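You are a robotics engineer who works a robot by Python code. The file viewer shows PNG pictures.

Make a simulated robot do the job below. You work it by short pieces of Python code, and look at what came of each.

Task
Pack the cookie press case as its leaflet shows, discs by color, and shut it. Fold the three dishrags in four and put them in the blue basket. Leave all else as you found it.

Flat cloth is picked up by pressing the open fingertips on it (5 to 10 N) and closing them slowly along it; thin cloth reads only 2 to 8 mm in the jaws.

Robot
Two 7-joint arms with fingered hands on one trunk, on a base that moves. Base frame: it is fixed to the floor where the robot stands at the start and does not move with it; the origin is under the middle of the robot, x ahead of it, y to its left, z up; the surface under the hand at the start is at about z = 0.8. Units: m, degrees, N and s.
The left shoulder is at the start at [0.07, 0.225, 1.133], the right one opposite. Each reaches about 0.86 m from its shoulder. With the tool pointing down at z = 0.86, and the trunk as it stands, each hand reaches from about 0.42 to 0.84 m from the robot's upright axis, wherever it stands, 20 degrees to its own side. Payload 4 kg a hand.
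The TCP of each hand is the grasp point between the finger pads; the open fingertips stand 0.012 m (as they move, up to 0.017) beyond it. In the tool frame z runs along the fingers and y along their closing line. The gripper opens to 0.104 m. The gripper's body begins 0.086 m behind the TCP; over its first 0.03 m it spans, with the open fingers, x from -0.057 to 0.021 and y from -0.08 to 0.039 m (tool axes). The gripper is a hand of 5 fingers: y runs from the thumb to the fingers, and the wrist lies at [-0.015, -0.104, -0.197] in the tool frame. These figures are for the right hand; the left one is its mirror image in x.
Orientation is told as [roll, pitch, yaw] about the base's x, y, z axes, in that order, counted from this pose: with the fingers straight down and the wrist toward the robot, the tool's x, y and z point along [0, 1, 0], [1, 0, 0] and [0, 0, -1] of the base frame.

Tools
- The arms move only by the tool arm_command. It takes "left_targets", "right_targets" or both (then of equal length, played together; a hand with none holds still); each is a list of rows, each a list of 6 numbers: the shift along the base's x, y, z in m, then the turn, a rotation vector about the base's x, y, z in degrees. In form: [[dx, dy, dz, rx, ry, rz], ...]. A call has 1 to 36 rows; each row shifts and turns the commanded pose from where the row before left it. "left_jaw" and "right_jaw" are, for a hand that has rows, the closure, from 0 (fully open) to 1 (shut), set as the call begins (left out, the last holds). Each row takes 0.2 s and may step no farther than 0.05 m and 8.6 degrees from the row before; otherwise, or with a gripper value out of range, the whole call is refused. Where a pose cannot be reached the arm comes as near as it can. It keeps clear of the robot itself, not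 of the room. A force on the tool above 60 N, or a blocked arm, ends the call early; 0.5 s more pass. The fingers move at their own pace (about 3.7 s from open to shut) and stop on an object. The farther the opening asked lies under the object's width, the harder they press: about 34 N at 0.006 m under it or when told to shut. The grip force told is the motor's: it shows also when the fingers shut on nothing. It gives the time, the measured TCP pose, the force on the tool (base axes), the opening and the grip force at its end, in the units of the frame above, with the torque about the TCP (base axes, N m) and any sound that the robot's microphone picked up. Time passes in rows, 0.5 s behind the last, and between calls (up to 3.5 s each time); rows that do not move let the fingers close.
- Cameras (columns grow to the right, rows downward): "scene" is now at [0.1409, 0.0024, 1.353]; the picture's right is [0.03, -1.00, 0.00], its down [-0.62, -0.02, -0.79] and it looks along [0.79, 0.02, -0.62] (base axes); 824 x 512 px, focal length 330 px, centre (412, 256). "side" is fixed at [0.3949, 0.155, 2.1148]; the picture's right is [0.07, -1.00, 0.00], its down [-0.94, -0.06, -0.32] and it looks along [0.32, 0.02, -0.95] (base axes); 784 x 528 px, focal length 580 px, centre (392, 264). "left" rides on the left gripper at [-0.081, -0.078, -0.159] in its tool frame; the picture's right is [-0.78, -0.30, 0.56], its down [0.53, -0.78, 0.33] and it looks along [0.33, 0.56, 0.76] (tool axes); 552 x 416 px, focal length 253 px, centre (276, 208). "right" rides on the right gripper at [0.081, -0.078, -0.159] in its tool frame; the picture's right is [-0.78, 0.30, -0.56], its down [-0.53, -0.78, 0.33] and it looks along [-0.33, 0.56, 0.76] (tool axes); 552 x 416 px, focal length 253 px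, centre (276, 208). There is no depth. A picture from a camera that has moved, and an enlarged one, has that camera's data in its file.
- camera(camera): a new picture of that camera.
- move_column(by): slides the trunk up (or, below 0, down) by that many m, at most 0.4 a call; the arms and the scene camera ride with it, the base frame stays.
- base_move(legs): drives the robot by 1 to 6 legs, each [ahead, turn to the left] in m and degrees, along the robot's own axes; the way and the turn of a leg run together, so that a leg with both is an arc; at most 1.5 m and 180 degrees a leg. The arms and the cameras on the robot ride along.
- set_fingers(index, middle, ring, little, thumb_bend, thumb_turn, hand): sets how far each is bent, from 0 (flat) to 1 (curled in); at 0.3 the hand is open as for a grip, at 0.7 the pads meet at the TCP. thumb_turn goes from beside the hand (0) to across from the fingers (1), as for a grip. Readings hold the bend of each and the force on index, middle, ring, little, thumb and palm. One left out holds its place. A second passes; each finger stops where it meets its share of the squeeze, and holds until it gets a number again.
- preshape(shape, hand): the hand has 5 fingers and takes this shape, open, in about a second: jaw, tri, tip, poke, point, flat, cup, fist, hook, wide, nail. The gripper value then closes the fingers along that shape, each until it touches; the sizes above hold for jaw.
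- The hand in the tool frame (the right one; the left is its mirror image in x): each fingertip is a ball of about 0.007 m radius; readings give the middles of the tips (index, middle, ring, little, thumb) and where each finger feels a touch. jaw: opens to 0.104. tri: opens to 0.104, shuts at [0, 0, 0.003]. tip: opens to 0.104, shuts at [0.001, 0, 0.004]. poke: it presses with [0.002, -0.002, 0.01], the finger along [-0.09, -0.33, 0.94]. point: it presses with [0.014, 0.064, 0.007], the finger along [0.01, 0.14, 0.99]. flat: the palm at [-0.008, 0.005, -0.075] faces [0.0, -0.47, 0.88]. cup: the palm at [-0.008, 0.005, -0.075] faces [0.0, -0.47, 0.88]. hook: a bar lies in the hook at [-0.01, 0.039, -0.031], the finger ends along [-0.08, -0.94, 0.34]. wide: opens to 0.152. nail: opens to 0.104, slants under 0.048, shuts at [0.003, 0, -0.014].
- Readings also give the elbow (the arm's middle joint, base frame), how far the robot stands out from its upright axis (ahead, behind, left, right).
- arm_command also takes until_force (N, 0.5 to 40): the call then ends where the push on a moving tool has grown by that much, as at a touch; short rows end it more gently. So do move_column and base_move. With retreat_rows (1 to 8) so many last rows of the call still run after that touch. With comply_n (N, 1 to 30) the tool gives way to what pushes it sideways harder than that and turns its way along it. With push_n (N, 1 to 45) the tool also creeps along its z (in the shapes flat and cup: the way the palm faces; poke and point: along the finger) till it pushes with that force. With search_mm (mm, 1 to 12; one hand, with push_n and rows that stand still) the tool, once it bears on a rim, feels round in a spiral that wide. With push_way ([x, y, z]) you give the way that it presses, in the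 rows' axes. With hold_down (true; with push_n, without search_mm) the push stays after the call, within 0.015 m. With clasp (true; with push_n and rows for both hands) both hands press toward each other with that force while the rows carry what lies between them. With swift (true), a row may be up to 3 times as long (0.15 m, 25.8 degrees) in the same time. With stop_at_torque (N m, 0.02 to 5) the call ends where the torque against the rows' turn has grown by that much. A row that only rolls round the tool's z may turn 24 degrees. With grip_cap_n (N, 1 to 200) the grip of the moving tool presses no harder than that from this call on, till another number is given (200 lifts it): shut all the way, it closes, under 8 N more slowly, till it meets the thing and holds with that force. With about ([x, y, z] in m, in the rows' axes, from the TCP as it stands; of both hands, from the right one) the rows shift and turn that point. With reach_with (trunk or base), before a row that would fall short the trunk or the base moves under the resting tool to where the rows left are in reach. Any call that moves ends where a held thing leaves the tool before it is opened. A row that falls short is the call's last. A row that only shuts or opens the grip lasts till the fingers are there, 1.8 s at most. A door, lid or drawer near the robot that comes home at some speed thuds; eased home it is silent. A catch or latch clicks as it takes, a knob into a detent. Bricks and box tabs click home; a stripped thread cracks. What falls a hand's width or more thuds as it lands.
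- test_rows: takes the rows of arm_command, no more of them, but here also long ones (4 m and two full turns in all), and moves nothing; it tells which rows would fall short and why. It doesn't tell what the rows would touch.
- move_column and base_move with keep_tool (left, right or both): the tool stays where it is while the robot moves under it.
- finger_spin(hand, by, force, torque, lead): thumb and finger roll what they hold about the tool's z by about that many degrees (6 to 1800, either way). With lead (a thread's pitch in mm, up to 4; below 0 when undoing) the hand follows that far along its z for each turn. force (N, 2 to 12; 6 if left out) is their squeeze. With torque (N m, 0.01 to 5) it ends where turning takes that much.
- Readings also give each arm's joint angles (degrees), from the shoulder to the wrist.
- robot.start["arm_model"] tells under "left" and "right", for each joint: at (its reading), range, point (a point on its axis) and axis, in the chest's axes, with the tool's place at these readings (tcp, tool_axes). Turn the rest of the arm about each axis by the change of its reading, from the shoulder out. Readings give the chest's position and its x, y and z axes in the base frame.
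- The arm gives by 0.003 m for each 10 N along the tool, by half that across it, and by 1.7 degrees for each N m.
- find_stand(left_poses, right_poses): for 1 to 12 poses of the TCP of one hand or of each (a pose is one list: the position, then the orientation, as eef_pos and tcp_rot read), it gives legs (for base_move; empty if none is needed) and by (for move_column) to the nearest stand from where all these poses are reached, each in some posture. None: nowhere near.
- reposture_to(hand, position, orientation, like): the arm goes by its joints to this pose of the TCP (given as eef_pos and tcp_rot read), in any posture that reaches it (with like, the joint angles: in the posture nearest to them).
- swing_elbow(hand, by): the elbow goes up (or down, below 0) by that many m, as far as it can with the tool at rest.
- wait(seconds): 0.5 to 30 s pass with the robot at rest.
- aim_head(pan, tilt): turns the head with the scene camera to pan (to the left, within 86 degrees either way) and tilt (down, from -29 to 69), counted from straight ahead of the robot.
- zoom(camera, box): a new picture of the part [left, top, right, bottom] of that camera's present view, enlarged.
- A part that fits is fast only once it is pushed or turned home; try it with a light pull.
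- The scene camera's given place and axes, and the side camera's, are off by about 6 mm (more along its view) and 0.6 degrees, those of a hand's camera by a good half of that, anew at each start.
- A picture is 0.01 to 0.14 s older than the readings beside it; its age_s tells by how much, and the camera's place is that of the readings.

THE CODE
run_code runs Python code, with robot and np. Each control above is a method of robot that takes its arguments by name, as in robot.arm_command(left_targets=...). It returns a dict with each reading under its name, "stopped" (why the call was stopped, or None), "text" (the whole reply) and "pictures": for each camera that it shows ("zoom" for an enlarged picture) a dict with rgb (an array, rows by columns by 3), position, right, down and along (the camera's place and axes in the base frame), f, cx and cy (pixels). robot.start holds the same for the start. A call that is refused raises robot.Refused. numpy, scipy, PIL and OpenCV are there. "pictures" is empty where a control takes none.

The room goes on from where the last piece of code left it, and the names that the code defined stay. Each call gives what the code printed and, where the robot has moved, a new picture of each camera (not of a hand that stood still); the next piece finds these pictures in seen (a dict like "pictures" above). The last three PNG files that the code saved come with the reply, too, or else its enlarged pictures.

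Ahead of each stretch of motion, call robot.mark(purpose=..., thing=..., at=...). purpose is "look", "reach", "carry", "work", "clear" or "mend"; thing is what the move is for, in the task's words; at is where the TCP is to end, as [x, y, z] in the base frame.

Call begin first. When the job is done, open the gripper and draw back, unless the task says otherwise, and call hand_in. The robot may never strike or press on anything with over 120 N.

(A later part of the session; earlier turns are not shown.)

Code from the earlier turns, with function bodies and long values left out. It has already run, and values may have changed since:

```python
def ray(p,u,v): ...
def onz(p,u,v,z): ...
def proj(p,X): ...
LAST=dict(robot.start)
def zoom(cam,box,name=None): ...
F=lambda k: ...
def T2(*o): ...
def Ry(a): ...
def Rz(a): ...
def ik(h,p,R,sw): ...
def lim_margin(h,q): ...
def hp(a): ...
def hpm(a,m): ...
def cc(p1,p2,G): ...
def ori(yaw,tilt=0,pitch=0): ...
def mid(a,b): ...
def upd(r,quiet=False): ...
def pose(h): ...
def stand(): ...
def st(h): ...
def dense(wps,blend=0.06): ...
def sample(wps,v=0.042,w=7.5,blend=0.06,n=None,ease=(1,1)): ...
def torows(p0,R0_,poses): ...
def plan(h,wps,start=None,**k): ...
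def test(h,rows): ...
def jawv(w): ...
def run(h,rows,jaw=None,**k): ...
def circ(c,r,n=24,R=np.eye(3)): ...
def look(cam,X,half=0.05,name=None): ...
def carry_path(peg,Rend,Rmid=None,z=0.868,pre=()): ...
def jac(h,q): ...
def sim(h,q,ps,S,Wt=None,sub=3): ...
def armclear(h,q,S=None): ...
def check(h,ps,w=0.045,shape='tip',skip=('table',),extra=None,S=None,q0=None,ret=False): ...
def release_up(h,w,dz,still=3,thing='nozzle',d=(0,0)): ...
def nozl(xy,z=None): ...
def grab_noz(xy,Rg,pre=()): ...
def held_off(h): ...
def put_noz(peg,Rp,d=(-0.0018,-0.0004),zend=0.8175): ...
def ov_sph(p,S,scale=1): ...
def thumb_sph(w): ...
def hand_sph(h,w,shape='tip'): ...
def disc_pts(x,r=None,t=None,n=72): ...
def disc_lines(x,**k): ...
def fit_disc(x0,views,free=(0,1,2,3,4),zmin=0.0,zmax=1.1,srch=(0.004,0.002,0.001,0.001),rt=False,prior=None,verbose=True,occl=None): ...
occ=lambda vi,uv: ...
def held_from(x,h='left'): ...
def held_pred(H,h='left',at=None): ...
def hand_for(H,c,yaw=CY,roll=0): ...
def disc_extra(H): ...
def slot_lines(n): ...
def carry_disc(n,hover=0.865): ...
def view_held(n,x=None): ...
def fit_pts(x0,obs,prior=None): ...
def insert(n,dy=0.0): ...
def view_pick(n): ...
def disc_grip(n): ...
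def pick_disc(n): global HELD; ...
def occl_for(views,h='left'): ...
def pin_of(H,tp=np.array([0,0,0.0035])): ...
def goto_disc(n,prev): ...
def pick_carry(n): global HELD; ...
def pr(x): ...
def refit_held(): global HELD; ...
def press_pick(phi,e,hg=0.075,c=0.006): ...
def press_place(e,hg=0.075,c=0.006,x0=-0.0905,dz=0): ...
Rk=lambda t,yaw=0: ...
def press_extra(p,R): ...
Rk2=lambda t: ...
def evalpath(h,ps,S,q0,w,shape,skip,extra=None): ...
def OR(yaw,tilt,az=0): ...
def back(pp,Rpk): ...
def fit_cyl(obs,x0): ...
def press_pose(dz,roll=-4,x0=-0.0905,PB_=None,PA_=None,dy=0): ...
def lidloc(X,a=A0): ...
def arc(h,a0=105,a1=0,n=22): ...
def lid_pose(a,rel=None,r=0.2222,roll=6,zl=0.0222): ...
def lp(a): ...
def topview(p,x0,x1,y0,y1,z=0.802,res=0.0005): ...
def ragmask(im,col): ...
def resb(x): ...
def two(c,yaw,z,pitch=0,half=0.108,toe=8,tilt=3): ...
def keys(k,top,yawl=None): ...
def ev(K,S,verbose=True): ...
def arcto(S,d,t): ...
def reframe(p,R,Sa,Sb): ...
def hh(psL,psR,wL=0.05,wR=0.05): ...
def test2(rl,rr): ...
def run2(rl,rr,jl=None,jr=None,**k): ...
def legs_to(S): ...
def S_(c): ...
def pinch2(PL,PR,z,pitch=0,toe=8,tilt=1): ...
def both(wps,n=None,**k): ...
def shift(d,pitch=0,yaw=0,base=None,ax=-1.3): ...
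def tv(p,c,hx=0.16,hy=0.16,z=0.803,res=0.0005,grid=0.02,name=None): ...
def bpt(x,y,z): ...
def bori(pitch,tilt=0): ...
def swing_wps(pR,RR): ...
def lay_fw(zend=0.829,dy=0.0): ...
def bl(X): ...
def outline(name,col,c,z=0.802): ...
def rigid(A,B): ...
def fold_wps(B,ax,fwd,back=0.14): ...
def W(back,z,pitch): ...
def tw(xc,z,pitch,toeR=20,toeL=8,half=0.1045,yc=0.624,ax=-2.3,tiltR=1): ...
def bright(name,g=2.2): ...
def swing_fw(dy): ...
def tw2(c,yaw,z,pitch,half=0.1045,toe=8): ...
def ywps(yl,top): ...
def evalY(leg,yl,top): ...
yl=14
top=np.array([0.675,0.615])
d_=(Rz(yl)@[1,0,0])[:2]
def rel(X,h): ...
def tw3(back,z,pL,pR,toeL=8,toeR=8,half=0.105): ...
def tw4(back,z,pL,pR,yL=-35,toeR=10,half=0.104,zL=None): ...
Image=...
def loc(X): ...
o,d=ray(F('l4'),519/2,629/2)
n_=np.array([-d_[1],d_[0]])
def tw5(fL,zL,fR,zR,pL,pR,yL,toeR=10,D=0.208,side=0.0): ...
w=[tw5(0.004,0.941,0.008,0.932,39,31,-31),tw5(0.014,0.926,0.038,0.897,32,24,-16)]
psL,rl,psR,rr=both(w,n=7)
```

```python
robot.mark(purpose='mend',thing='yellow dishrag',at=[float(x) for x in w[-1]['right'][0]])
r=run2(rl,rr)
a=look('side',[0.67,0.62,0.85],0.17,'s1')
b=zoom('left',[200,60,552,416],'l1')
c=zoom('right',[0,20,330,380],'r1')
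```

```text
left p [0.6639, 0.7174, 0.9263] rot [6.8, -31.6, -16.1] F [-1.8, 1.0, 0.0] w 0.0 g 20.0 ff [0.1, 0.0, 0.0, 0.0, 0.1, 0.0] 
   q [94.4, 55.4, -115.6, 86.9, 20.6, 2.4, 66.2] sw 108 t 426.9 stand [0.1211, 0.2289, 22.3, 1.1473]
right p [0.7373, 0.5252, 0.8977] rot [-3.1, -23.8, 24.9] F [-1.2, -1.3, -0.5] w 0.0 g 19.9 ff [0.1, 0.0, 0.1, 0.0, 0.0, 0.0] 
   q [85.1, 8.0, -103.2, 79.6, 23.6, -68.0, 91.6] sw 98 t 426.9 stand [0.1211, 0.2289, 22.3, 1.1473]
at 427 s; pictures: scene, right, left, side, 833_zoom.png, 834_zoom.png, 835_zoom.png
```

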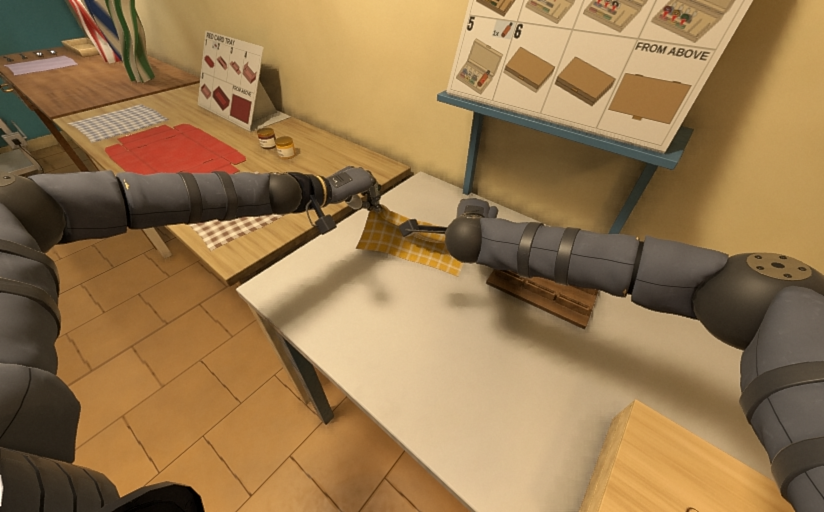

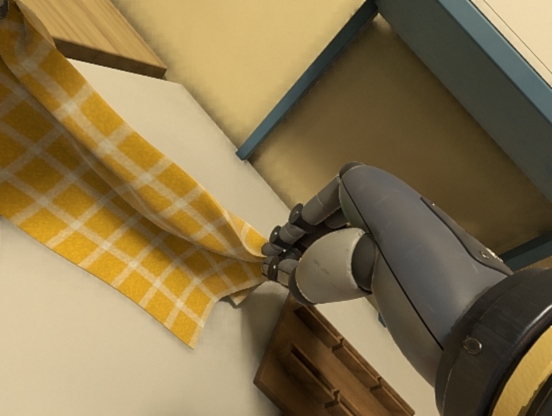

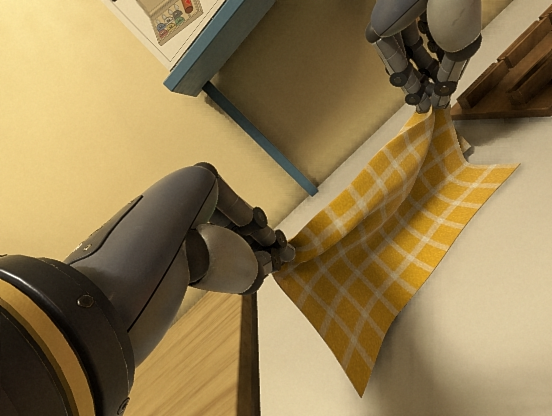

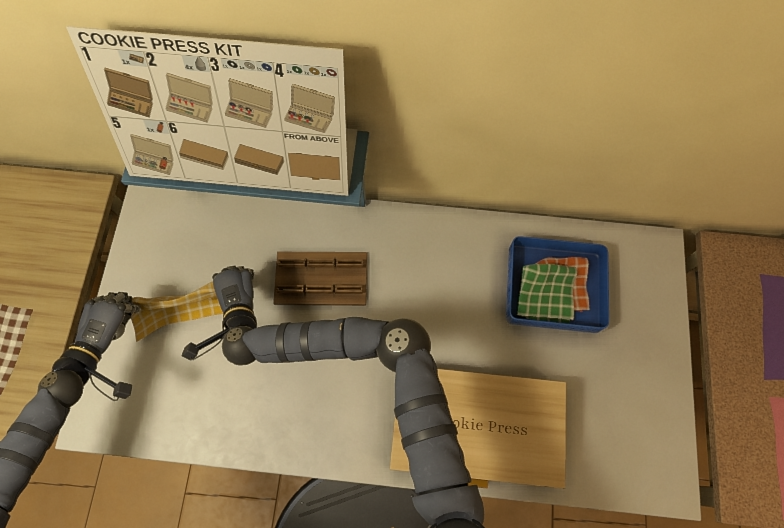

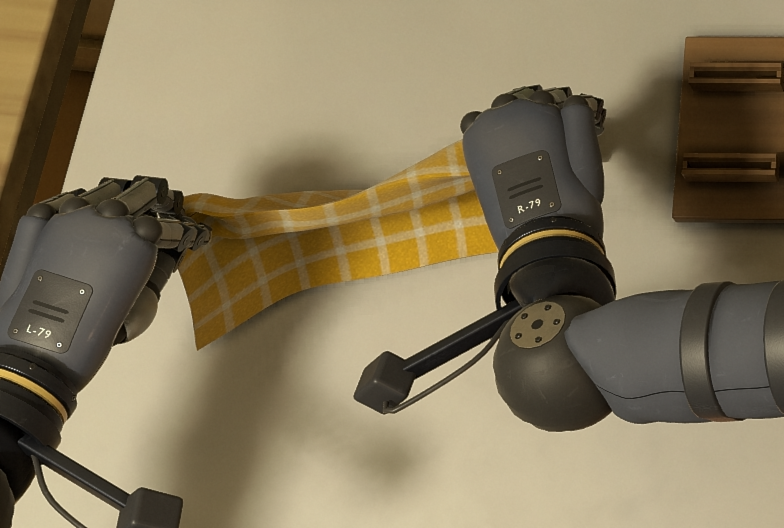

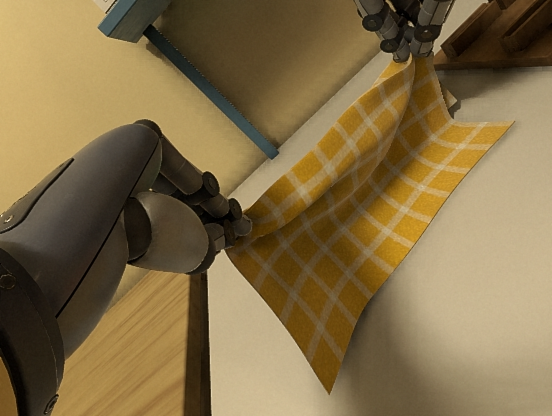

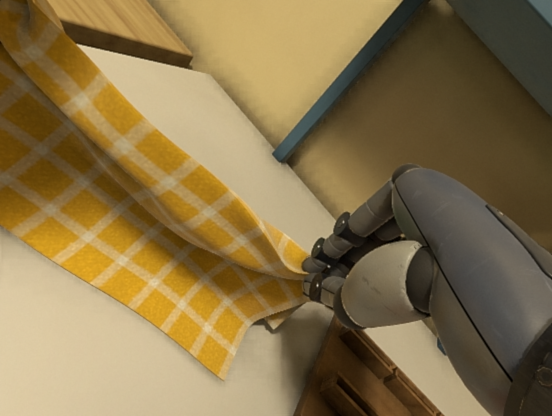

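```python
b=zoom('left',[420,100,530,190],'l2'); bright('l2',1.6).save('l2.png')
c=zoom('right',[160,250,290,360],'r2'); bright('r2',1.6).save('r2.png')
for nm,o in [('NL',(('s1',196,350),('l1',329,394))),('NR',(('l1',515,121),('r1',224,380))),('FR',(('l1',459,100),('r1',271,333)))]:
    X,e=T2(*o); print(nm,X,e,loc(X))
```

```text
NL [0.61   0.744  0.8258] [0.0011 0.0011] [-0.0319  0.1409  0.8258]
NR [0.7004 0.5133 0.8039] [0.0001 0.0001] [ 0.     -0.1048  0.8039]
FR [0.7477 0.5101 0.8168] [0.0014 0.0014] [ 0.0451 -0.1194  0.8168]
at 427 s; pictures: l2.png, r2.png
```

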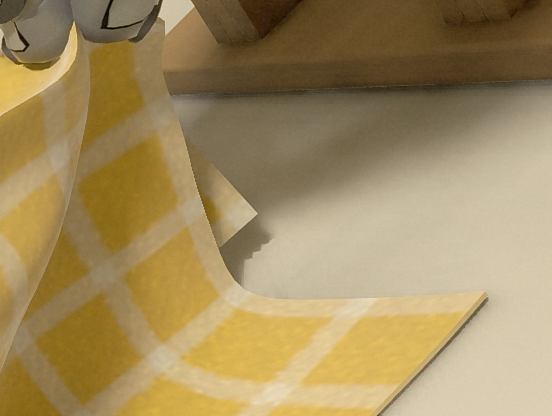

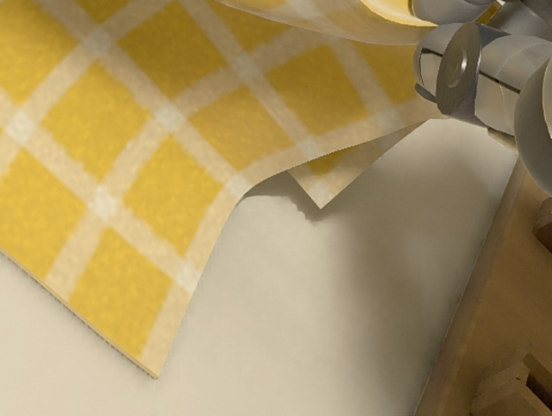

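```python
a=look('side',[0.70,0.64,0.86],0.06,'s2'); bright('s2',1.5).save('s2.png')
for px in [(300,200),(400,200)]:
    pass
for z in [0.803,0.83,0.86,0.89]:
    print(z,loc(onz(F('s1'),310,190,z)))
```

```text
0.803 [0.0717 0.0717 0.803 ]
0.83 [0.0623 0.0624 0.83  ]
0.86 [0.0518 0.0521 0.86  ]
0.89 [0.0414 0.0418 0.89  ]
at 427 s; pictures: s2.png
```

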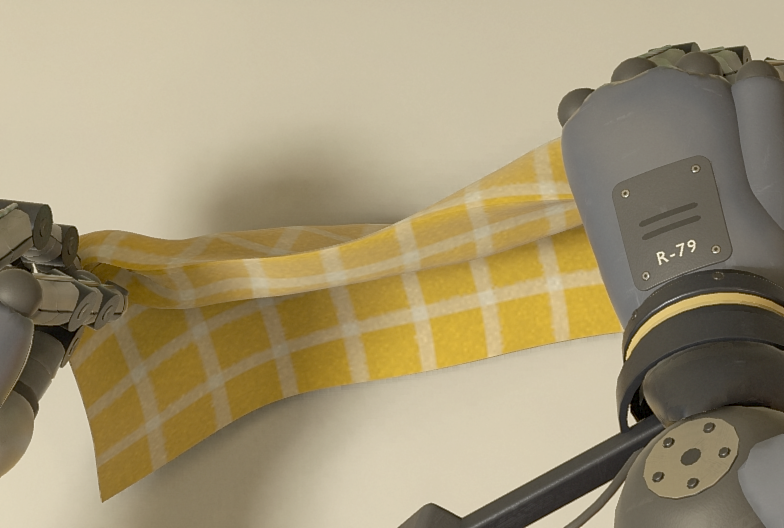

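```python
w=[tw5(0.015,0.913,0.038,0.882,30,25,-13),tw5(0.014,0.897,0.020,0.873,26,26,-9),tw5(0.012,0.878,0.004,0.860,22,24,-5)]
psL,rl,psR,rr=both(w,n=8)
check('left',psL,w=0.005,shape='jaw');check('right',psR,w=0.005,shape='jaw');print(hh(psL,psR,0.005,0.005))
robot.mark(purpose='mend',thing='yellow dishrag',at=[float(x) for x in w[-1]['right'][0]])
r=run2(rl,rr)
a=look('side',[0.68,0.62,0.83],0.17,'s1')
b=zoom('left',[200,60,552,416],'l1')
c=zoom('right',[0,20,330,380],'r1')
```

```text
left 8 rows; hand (0.2039, 'shelf', 24, 0) arm (0.1818, 'table', 17, 7) self (0.3127, 7) lim (22, 'j3', 7) err 0.0000 end sw 115 [98.0, 49.0, -125.0, 87.0, 28.0, -11.0, 71.0]
right 8 rows; hand (0.0506, 'rack', 14, 7) arm (0.1542, 'lid', 10, 7) self (0.2344, 7) lim (31, 'j2', 4) err 0.0000 end sw 97 [82.0, 8.0, -106.0, 84.0, 19.0, -72.0, 97.0]
(0.0494, 7, 49, 49)
left p [0.6616, 0.7184, 0.8783] rot [3.7, -21.6, -3.7] F [-0.8, 1.5, 1.3] w 0.0 g 20.0 ff [0.0, 0.0, 0.0, 0.0, 0.0, 0.1] 
   q [97.5, 49.4, -123.9, 87.4, 28.1, -11.2, 70.8] sw 115 t 429.1 stand [0.1211, 0.2289, 22.3, 1.1481]
right p [0.703, 0.5154, 0.8596] rot [-3.7, -23.4, 25.1] F [0.1, 1.6, -0.4] w 0.0 g 19.9 ff [0.0, 0.0, 0.0, 0.0, 0.1, 0.0] 
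   q [81.6, 8.0, -105.6, 84.4, 19.2, -72.4, 96.4] sw 97 t 429.1 stand [0.1211, 0.2289, 22.3, 1.1481]
at 429 s; pictures: scene, right, left, side, 843_zoom.png, 844_zoom.png, 845_zoom.png
```

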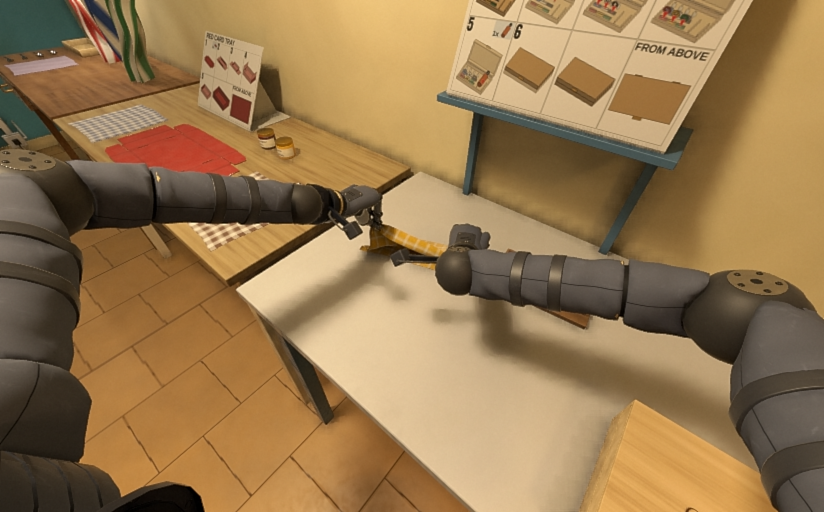

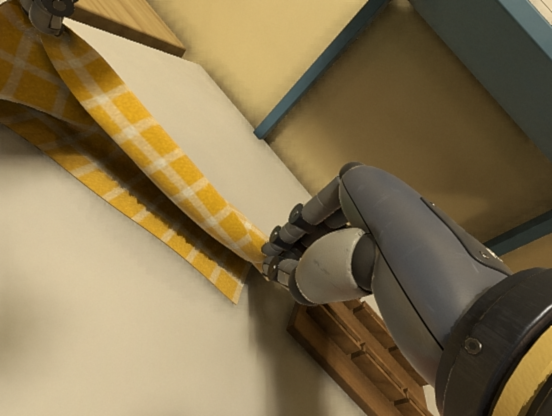

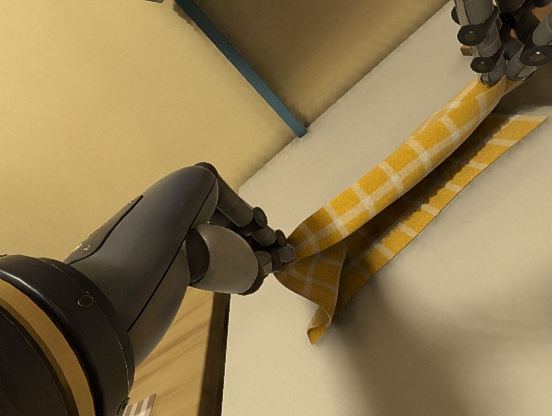

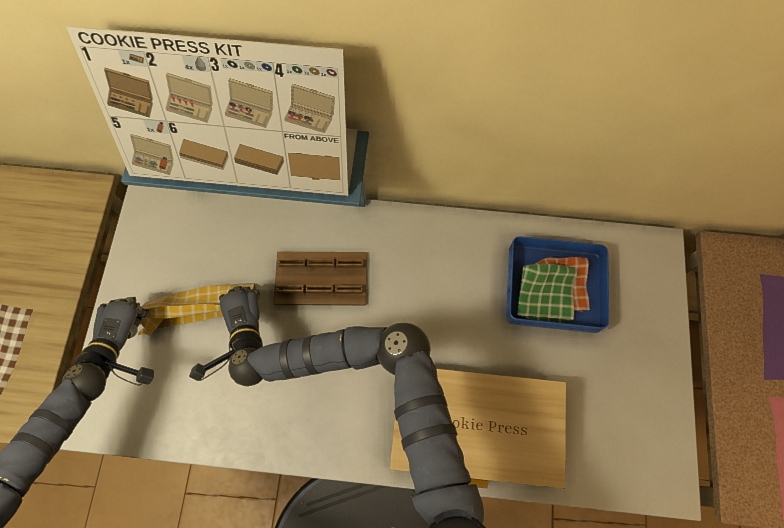

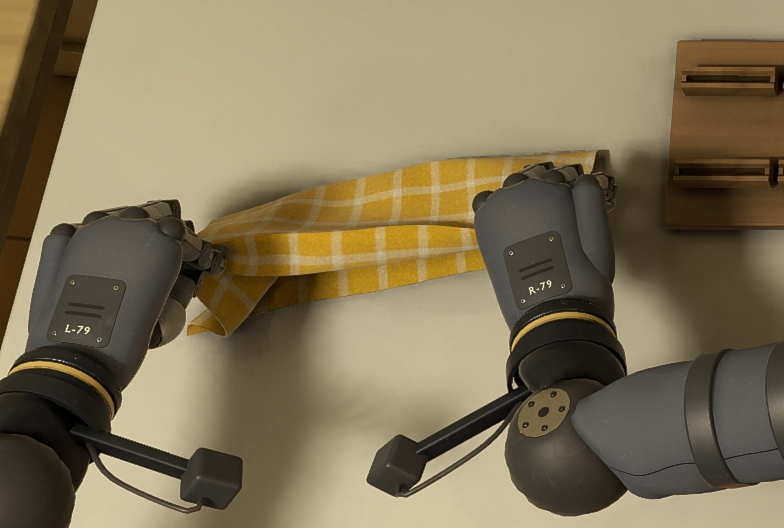

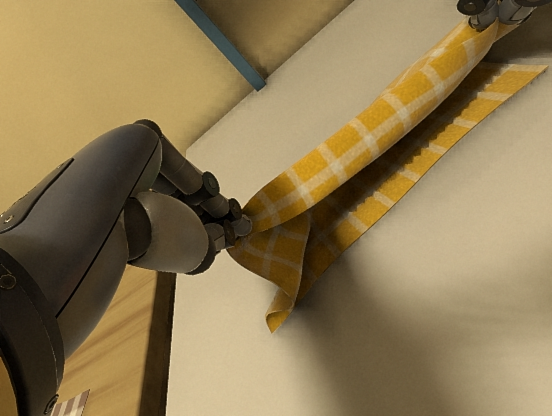

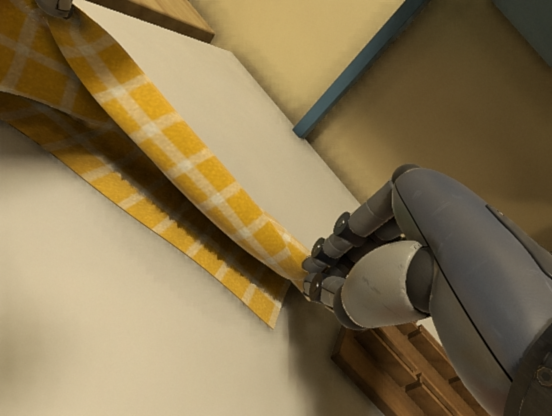

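```python
a=look('side',[0.76,0.52,0.82],0.06,'s2'); bright('s2',1.5).save('s2.png')
a=look('side',[0.68,0.69,0.83],0.06,'s3'); bright('s3',1.5).save('s3.png')
a=zoom('left',[250,170,430,360],'l2'); bright('l2',1.8).resize((828,624),Image.LANCZOS).save('l2.png')
```

```text
at 429 s; pictures: s2.png, s3.png, l2.png
```

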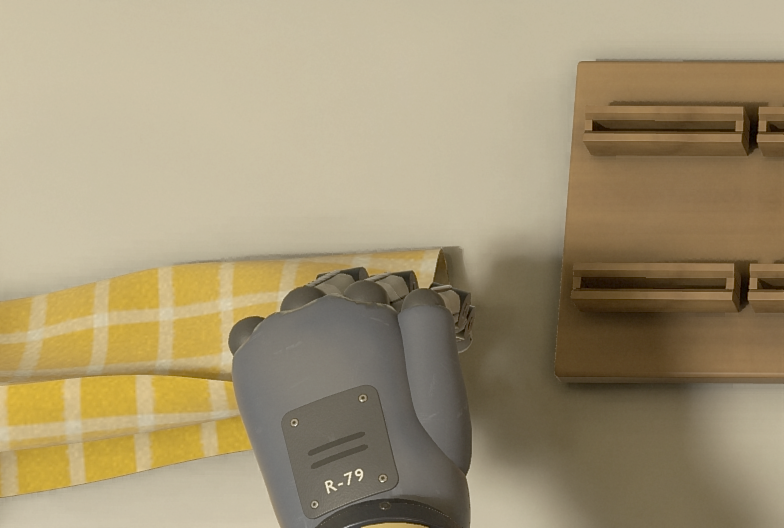

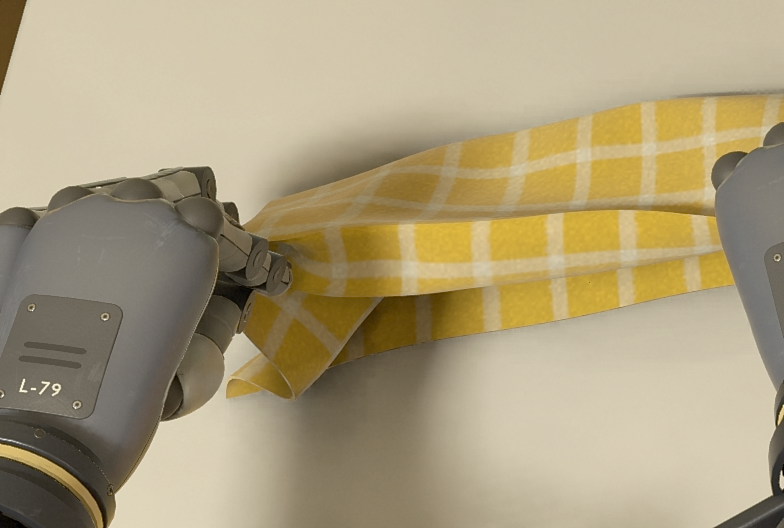

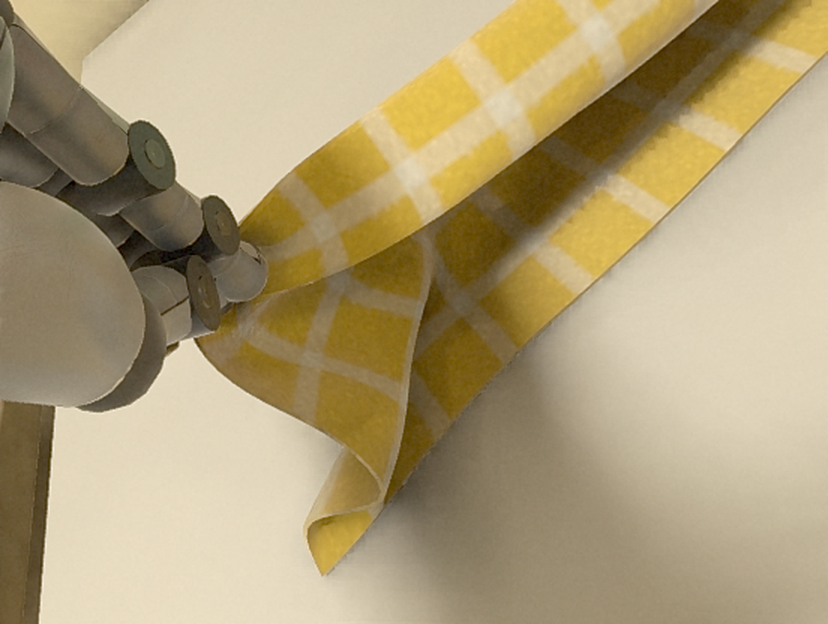

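```python
for nm,o in [('NL',(('s3',227,398),('l2',325/1.5,576/1.5))),('NR',(('l1',549,65),('r1',274,329)))]:
    X,e=T2(*o); print(nm,X,e,loc(X))
for px in [(330,366),(430,341),(560,321),(720,286)]:
    print(loc(onz(F('s3'),*px,0.804)))
for h in ('left','right'): print(loc(pose(h)[0]))
w=[tw5(0.030,0.890,0.060,0.890,20,22,-4),tw5(0.040,0.886,0.088,0.893,17,20,-2),tw5(0.064,0.858,0.114,0.862,12,16,0),tw5(0.078,0.830,0.126,0.830,8,14,0)]
psL,rl,psR,rr=both(w,n=12)
check('left',psL,w=0.005,shape='jaw');check('right',psR,w=0.005,shape='jaw');print(hh(psL,psR,0.04,0.04))
print(test2(rl,rr))
```

```text
NL [0.6308 0.7554 0.798 ] [0.0008 0.0008] [-0.0089  0.1469  0.798 ]
NR [0.6972 0.5043 0.8015] [0.0003 0.0003] [-0.0052 -0.1128  0.8015]
[-0.005  0.106  0.804]
[-0.0019  0.0678  0.804 ]
[-0.0027  0.0182  0.804 ]
[ 0.0004 -0.0435  0.804 ]
[0.012  0.1036 0.8783]
[ 0.0031 -0.1034  0.8596]
left 12 rows; hand (0.1874, 'shelf', 38, 7) arm (0.1694, 'table', 17, 11) self (0.2467, 11) lim (-25, 'j3', 11) err 0.0000 end sw 170 [103.0, 11.0, -172.0, 56.0, 57.0, 15.0, 95.0]
right 12 rows; hand (0.05, 'rack', 21, 11) arm (0.1318, 'rack', 17, 11) self (0.2097, 11) lim (18, 'j2', 11) err 0.0000 end sw 95 [78.0, -5.0, -101.0, 37.0, 42.0, -44.0, 68.0]
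(0.0334, 5, 49, 49)
test2: every row is in reach
left fingertips at the last pose, as now bent (base frame): [[0.723, 0.726, 0.827], [0.728, 0.745, 0.825], [0.725, 0.759, 0.83], [0.725, 0.775, 0.842], [0.725, 0.735, 0.829]]
right fingertips at the last pose, as now bent (base frame): [[0.823, 0.553, 0.827], [0.828, 0.537, 0.827], [0.832, 0.521, 0.829], [0.837, 0.507, 0.843], [0.816, 0.543, 0.825]]
None
at 429 s; pictures: scene, side
```

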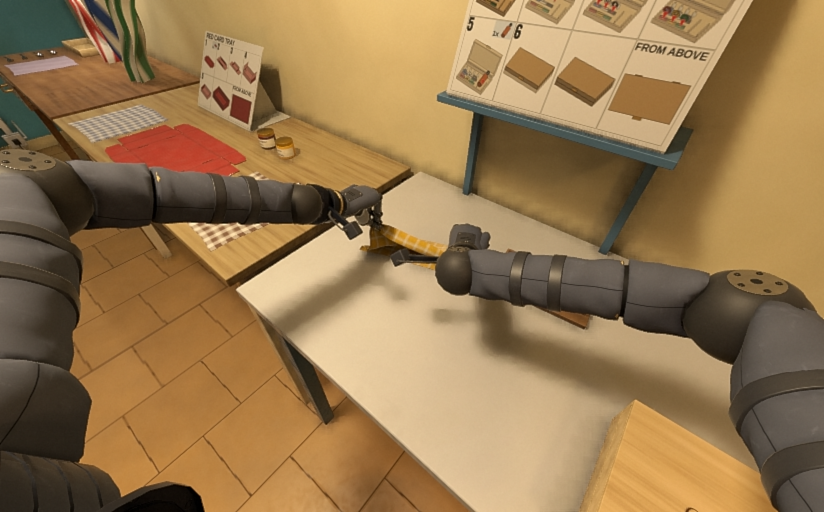

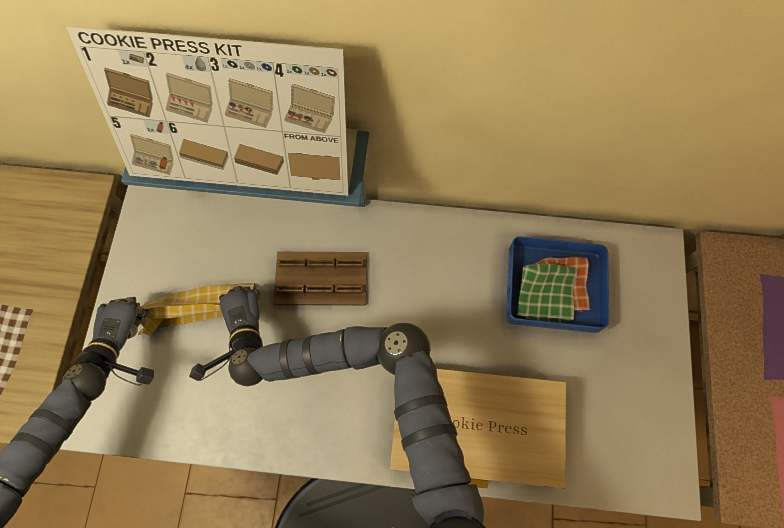

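```python
w=[tw5(0.028,0.900,0.050,0.888,22,23,-4),tw5(0.044,0.910,0.085,0.896,20,21,-2),tw5(0.076,0.870,0.108,0.864,17,18,0),tw5(0.094,0.832,0.122,0.832,14,15,0)]
psL,rl,psR,rr=both(w,n=12)
check('left',psL,w=0.005,shape='jaw');check('right',psR,w=0.005,shape='jaw');print(hh(psL,psR,0.04,0.04))
robot.mark(purpose='mend',thing='yellow dishrag',at=[float(x) for x in w[-1]['right'][0]])
r=run2(rl,rr)
a=look('side',[0.73,0.63,0.81],0.15,'s1')
b=zoom('left',[200,60,552,416],'l1')
c=zoom('right',[0,60,330,416],'r1')
```

```text
left 12 rows; hand (0.1777, 'shelf', 38, 6) arm (0.1573, 'table', 17, 11) self (0.2612, 11) lim (-10, 'j3', 11) err 0.0000 end sw 153 [100.0, 19.0, -157.0, 56.0, 54.0, 7.0, 83.0]
right 12 rows; hand (0.0483, 'rack', 21, 11) arm (0.1322, 'rack', 17, 11) self (0.2131, 11) lim (20, 'j2', 11) err 0.0000 end sw 96 [79.0, -3.0, -101.0, 41.0, 39.0, -46.0, 71.0]
(0.0334, 6, 49, 49)
left p [0.7411, 0.7375, 0.8315] rot [1.9, -13.6, 1.6] F [-0.1, 1.6, 1.2] w 0.0 g 19.3 ff [0.0, 0.0, 0.0, 0.0, 0.1, 0.1] 
   q [97.6, 23.0, -146.9, 55.6, 4.2, 4.7, 123.9] sw 143 t 432.1 stand [0.1211, 0.2288, 22.3, 1.1478]
right p [0.8193, 0.544, 0.8324] rot [-1.7, -14.7, 24.3] F [-1.7, 0.6, -1.5] w 0.0 g 20.2 ff [0.0, 0.0, 0.0, 0.1, 0.0, 0.0] 
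   q [77.9, -3.0, -99.2, 41.3, 37.8, -46.3, 69.9] sw 94 t 432.1 stand [0.1211, 0.2288, 22.3, 1.1478]
at 432 s; pictures: scene, right, left, side, 856_zoom.png, 857_zoom.png, 858_zoom.png
```

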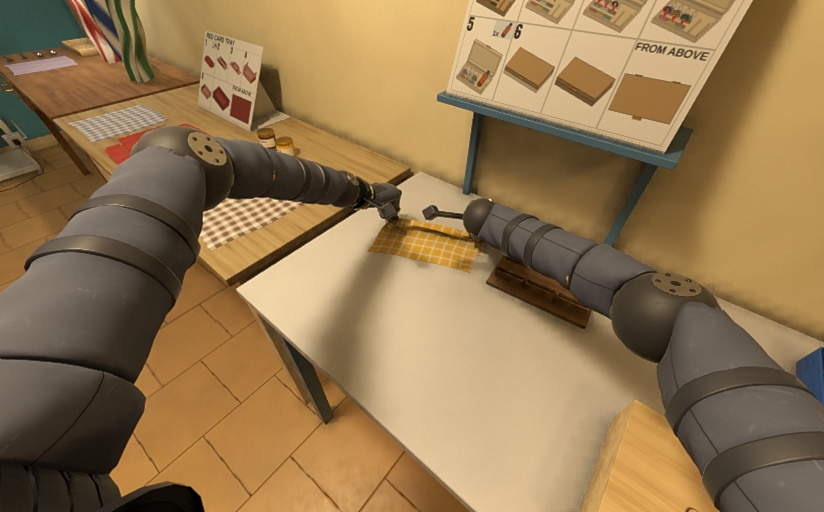

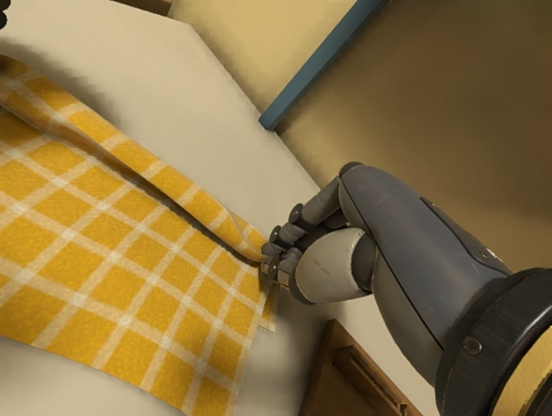

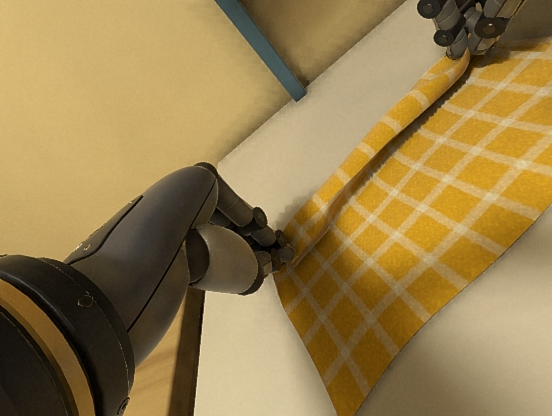

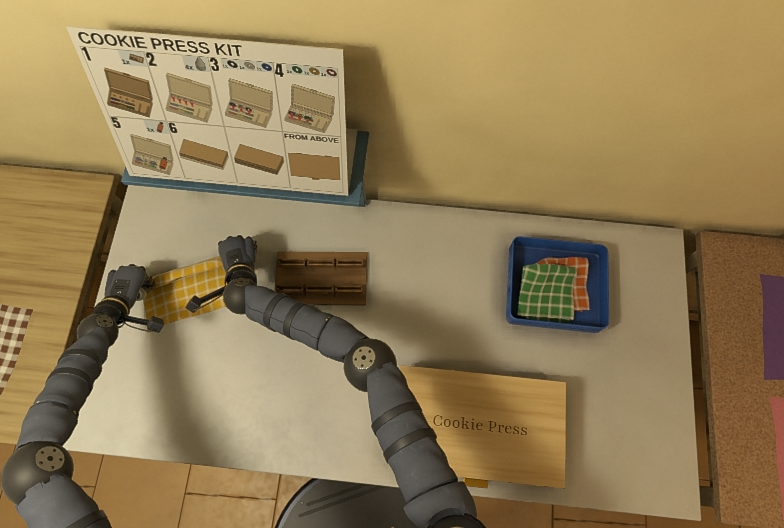

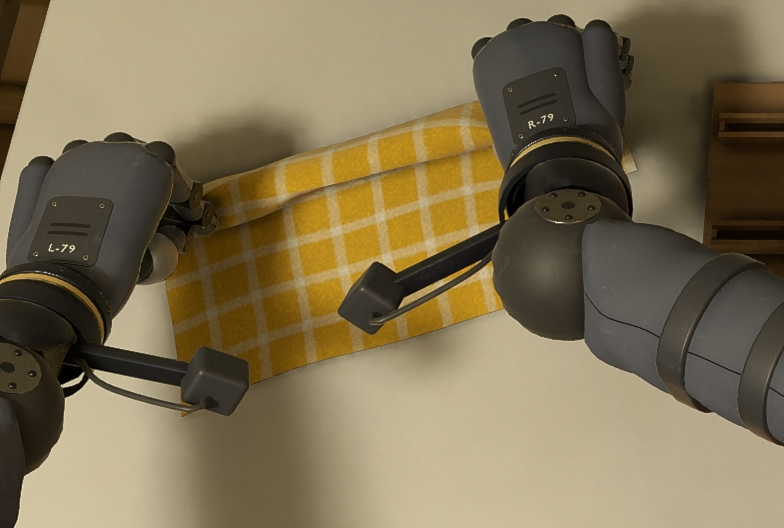

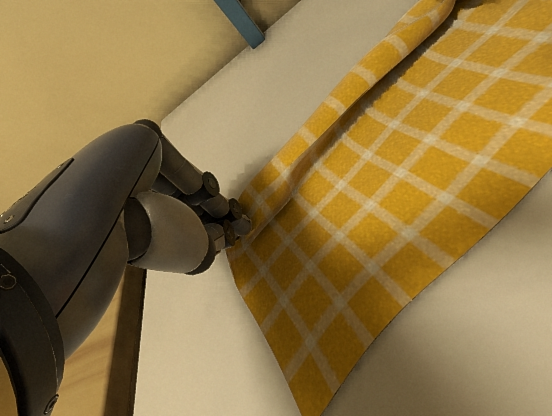

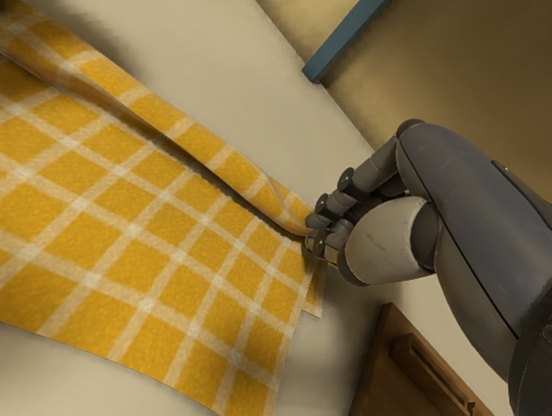

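```python
print('NL',loc(onz(F('s1'),183,417,0.803)))
for px in [(250,387),(300,364),(380,349),(440,329),(500,309)]: print('hem',loc(onz(F('s1'),*px,0.803)))
for px in [(175,340),(167,285)]: print('Ledge',loc(onz(F('s1'),*px,0.805)))
for px in [(272,415),(284,370),(303,305),(321,318)]: print('Redge',loc(onz(F('r1'),*px,0.803)))
for px in [(215,415),(140,374),(60,341)]: print('hem r',loc(onz(F('r1'),*px,0.803)))
for px in [(300,414),(332,414),(375,340),(412,300),(500,225),(255,310)]: print('l',loc(onz(F('l1'),*px,0.803)))
print(loc(onz(F('s1'),636,170,0.803)))
a=zoom('scene',[360,205,490,285],'c2')
```

```text
NL [-0.0092  0.1243  0.803 ]
hem [0.0014 0.0866 0.803 ]
hem [0.0098 0.0582 0.803 ]
hem [0.0107 0.0133 0.803 ]
hem [ 0.0164 -0.0209  0.803 ]
hem [ 0.0221 -0.0553  0.803 ]
Ledge [0.0355 0.1262 0.805 ]
Ledge [0.0687 0.1295 0.805 ]
Redge [ 0.0327 -0.1273  0.803 ]
Redge [ 0.0521 -0.1254  0.803 ]
Redge [ 0.089  -0.1229  0.803 ]
Redge [ 0.0894 -0.1385  0.803 ]
hem r [ 0.0219 -0.1001  0.803 ]
hem r [ 0.021  -0.0625  0.803 ]
hem r [ 0.0175 -0.0304  0.803 ]
l [-0.0015  0.124   0.803 ]
l [-0.0081  0.1091  0.803 ]
l [0.0052 0.0733 0.803 ]
l [0.0094 0.0484 0.803 ]
l [ 0.0128 -0.0014  0.803 ]
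l [0.0544 0.1249 0.803 ]
[ 0.0915 -0.1397  0.803 ]
at 432 s; pictures: 860_zoom.png
```

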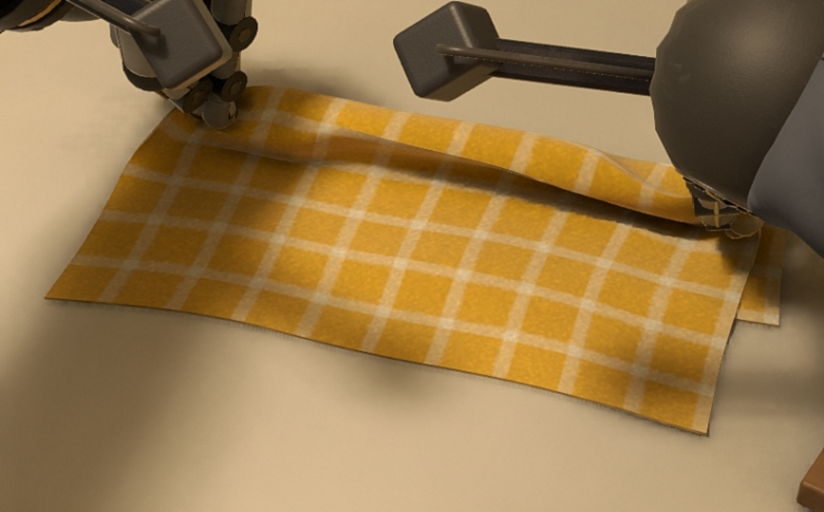

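```python
def FL(f,l): return top+f*d_+l*n_
CL=FL(0.028,0.103); CR=FL(0.053,-0.103)
hv=pinch2(CL,CR,0.832,0.5)
cur={h:pose(h) for h in ('left','right')}
w=[shift([0,0,0.004],base=cur),shift([0,0,0.018],pitch=-3,base=cur,ax=yl),shift(np.append(-0.02*d_,0.038),pitch=-8,base=cur,ax=yl),pinch2(CL+0.008*d_,CR+0.008*d_,0.858,1.5),hv]
psL,rl,psR,rr=both(w,n=11)
# slow start so that the fingers open first
rl=np.vstack([[[0,0,0.0003,0,0,0]]*2,rl]); rr=np.vstack([[[0,0,0.0003,0,0,0]]*2,rr]); rl[-1,2]-=0.0006; rr[-1,2]-=0.0006
qL=check('left',psL,w=0.042,shape='jaw');qR=check('right',psR,w=0.042,shape='jaw');print(hh(psL,psR,0.042,0.042))
print(np.round(rl,4)); test2(rl,rr)
```

```text
left 11 rows; hand (0.1686, 'shelf', 38, 3) arm (0.1626, 'table', 17, 0) self (0.2372, 7) lim (-25, 'j3', 8) err 0.0000 end sw 167 [111.0, 13.0, -171.0, 70.0, 13.0, 6.0, 145.0]
right 11 rows; hand (0.0456, 'rack', 21, 10) arm (0.1368, 'rack', 17, 0) self (0.2136, 0) lim (20, 'j2', 1) err 0.0000 end sw 90 [79.0, 3.0, -95.0, 56.0, 53.0, -56.0, 59.0]
(0.0227, 8, 49, 49)
[[ 0.      0.      0.0003  0.      0.      0.    ]
 [ 0.      0.      0.0003  0.      0.      0.    ]
 [ 0.      0.      0.0055 -0.0063  0.0255 -0.    ]
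 [-0.0003 -0.0001  0.0079 -0.4777  1.9158  0.    ]
 [-0.0068 -0.0017  0.0117 -0.6697  2.6859  0.    ]
 [-0.0122 -0.003   0.0085 -0.682   2.7353 -0.    ]
 [-0.0083 -0.002   0.0007 -0.4152  1.2388  2.2245]
 [-0.008  -0.002  -0.0014 -0.3619  0.9889  2.6166]
 [-0.0081 -0.002  -0.003  -0.3619  0.9889  2.6166]
 [-0.0063 -0.0016 -0.004  -0.3619  0.9889  2.6166]
 [-0.0083 -0.002  -0.0099 -0.258   0.6975  0.8848]
 [-0.0039 -0.001  -0.0103 -0.1461  0.3822  0.    ]
 [-0.0016 -0.0004 -0.0059 -0.0726  0.1898 -0.    ]]
test2: left hand would fall short: row 8, 9, 10 (row 8: joint 3, 7 at its end (1 is at the shoulder); short by 0.008 m and 3.0 degrees; another posture of the arm reaches the last pose; with reach_with the robot looks for a place from which the rows are in reach)
left fingertips at the last pose, as now bent (base frame): [[0.676, 0.715, 0.83], [0.676, 0.735, 0.827], [0.671, 0.748, 0.832], [0.669, 0.764, 0.843], [0.675, 0.725, 0.831]]
right fingertips at the last pose, as now bent (base frame): [[0.751, 0.534, 0.828], [0.757, 0.518, 0.827], [0.763, 0.503, 0.83], [0.772, 0.491, 0.843], [0.744, 0.524,
at 432 s; pictures: scene, side
```

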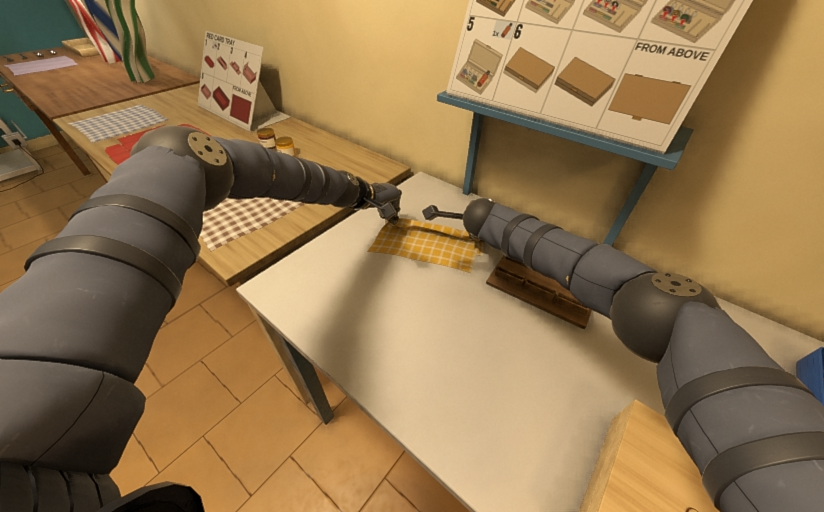

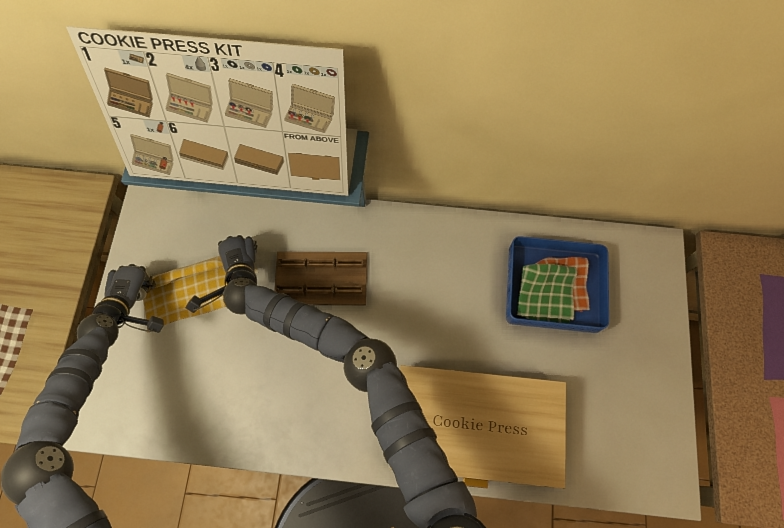

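```python
def scan(h,p,R,S=None,sws=range(60,161,10)):
    S=S or stand();chest=np.array([S[0],S[1],S[3]]);Rc=Rz(S[2])
    for sw in sws:
        qs=ik(h,Rc.T@(p-chest),Rc.T@R,sw)
        print(sw,[(np.round(q).astype(int).tolist(),int(lim_margin(h,q).min())) for q in qs[:2]])
print('now'); scan('left',*pose('left'))
print('pinch'); scan('left',*pinch2(CL,CR,0.813,0.5)['left'])
```

```text
now
60 [([59, 29, -53, 55, 59, -40, -5], 52), ([59, 29, -53, 55, -121, 40, 175], -3)]
70 [([64, 32, -64, 55, 64, -36, -1], 53), ([64, 32, -64, 55, -116, 36, 179], -7)]
80 [([69, 33, -76, 55, 70, -31, 3], 53), ([69, 33, -76, 55, -110, 31, -177], -5)]
90 [([74, 34, -88, 55, 77, -27, 5], 53), ([74, 34, -88, 55, -103, 27, -175], -2)]
100 [([80, 33, -100, 55, 84, -22, 7], 47), ([80, 33, -100, 55, -96, 22, -173], 0)]
110 [([85, 32, -111, 55, 92, -17, 8], 35), ([85, 32, -111, 55, -88, 17, -172], 0)]
120 [([89, 30, -123, 55, 103, -12, 5], 24), ([89, 30, -123, 55, -77, 12, -175], -2)]
130 [([93, 27, -134, 55, 122, -8, -5], 13), ([93, 27, -134, 55, -58, 8, 175], -2)]
140 [([97, 24, -144, 55, 165, -5, -40], -1), ([97, 24, -144, 55, -15, 5, 140], 2)]
150 [([99, 20, -154, 55, -137, -6, -88], -6), ([99, 20, -154, 55, 43, 6, 92], -6)]
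160 [([101, 16, -163, 55, -110, -10, -107], -16), ([101, 16, -163, 55, 70, 10, 73], -16)]
pinch
60 [([55, 33, -52, 69, 47, -58, 18], 56), ([55, 33, -52, 69, -133, 58, -162], 9)]
70 [([61, 36, -63, 69, 53, -54, 22], 59), ([61, 36, -63, 69, -127, 54, -158], 14)]
80 [([67, 38, -75, 69, 58, -49, 26], 61), ([67, 38, -75, 69, -122, 49, -154], 18)]
90 [([74, 39, -88, 69, 64, -44, 30], 58), ([74, 39, -88, 69, -116, 44, -150], 22)]
100 [([81, 39, -101, 69, 69, -38, 34], 46), ([81, 39, -101, 69, -111, 38, -146], 25)]
110 [([88, 37, -113, 69, 75, -33, 37], 33), ([88, 37, -113, 69, -105, 33, -143], 28)]
120 [([94, 34, -125, 69, 81, -27, 39], 21), ([94, 34, -125, 69, -99, 27, -141], 21)]
130 [([99, 31, -136, 69, 88, -21, 41], 10), ([99, 31, -136, 69, -92, 21, -139], 10)]
140 [([103, 26, -146, 69, 97, -16, 40], 0), ([103, 26, -146, 69, -83, 16, -140], 0)]
150 [([106, 22, -156, 69, 112, -10, 33], -8), ([106, 22, -156, 69, -68, 10, -147], -8)]
160 [([107, 16, -165, 69, 148, -5, 5], -17), ([107, 16, -165, 69, -32, 5, -175], -17)]
at 432 s; pictures: none, as the robot has not moved
```

```python
w=[shift([0,0,0.004],base=cur),shift([0,0,0.018],pitch=1,base=cur,ax=yl),shift(np.append(-0.025*d_,0.040),pitch=5,base=cur,ax=yl),pinch2(CL+0.004*d_,CR+0.004*d_,0.865,14,toe=10),pinch2(CL,CR,0.834,1,toe=10)]
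psL,rl,psR,rr=both(w,n=12)
rl=np.vstack([[[0,0,0.0003,0,0,0]]*2,rl]); rr=np.vstack([[[0,0,0.0003,0,0,0]]*2,rr]); rl[-1,2]-=0.0006; rr[-1,2]-=0.0006
qL=check('left',psL,w=0.042,shape='jaw');qR=check('right',psR,w=0.042,shape='jaw');print(hh(psL,psR,0.042,0.042))
print(np.round(sim('left',LAST['left_joint angles'],psL,stand())))
r=robot.test_rows(left_targets=rl.tolist()); print(r['text'][:1500])
```

```text
left 12 rows; hand (0.1772, 'shelf', 38, 1) arm (0.1631, 'table', 17, 0) self (0.2415, 11) lim (-24, 'j3', 11) err 0.0000 end sw 167 [111.0, 13.0, -171.0, 70.0, 23.0, 6.0, 133.0]
right 12 rows; hand (0.0478, 'rack', 21, 11) arm (0.1381, 'rack', 17, 0) self (0.2139, 0) lim (20, 'j2', 0) err 0.0000 end sw 93 [81.0, 4.0, -97.0, 56.0, 55.0, -53.0, 59.0]
(0.0295, 7, 49, 49)
[[  99.   23. -148.   56.    4.    5.  124.]
 [ 101.   24. -148.   59.    4.    3.  124.]
 [ 103.   28. -145.   67.    2.   -2.  122.]
 [ 105.   31. -145.   73.    2.   -6.  121.]
 [ 108.   29. -150.   76.    5.   -9.  123.]
 [ 110.   28. -153.   79.    9.  -11.  125.]
 [ 112.   26. -157.   80.   13.  -12.  127.]
 [ 113.   23. -160.   79.   16.   -8.  127.]
 [ 113.   20. -164.   77.   19.   -4.  129.]
 [ 112.   17. -167.   74.   22.    1.  130.]
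 [ 112.   14. -170.   72.   23.    5.  132.]
 [ 111.   13. -171.   70.   23.    6.  133.]]
every row is in reach
left fingertips at the last pose, as now bent (base frame): [[0.675, 0.715, 0.832], [0.677, 0.735, 0.829], [0.672, 0.748, 0.834], [0.671, 0.765, 0.845], [0.675, 0.725, 0.833]]
at 432 s; pictures: scene, side
```

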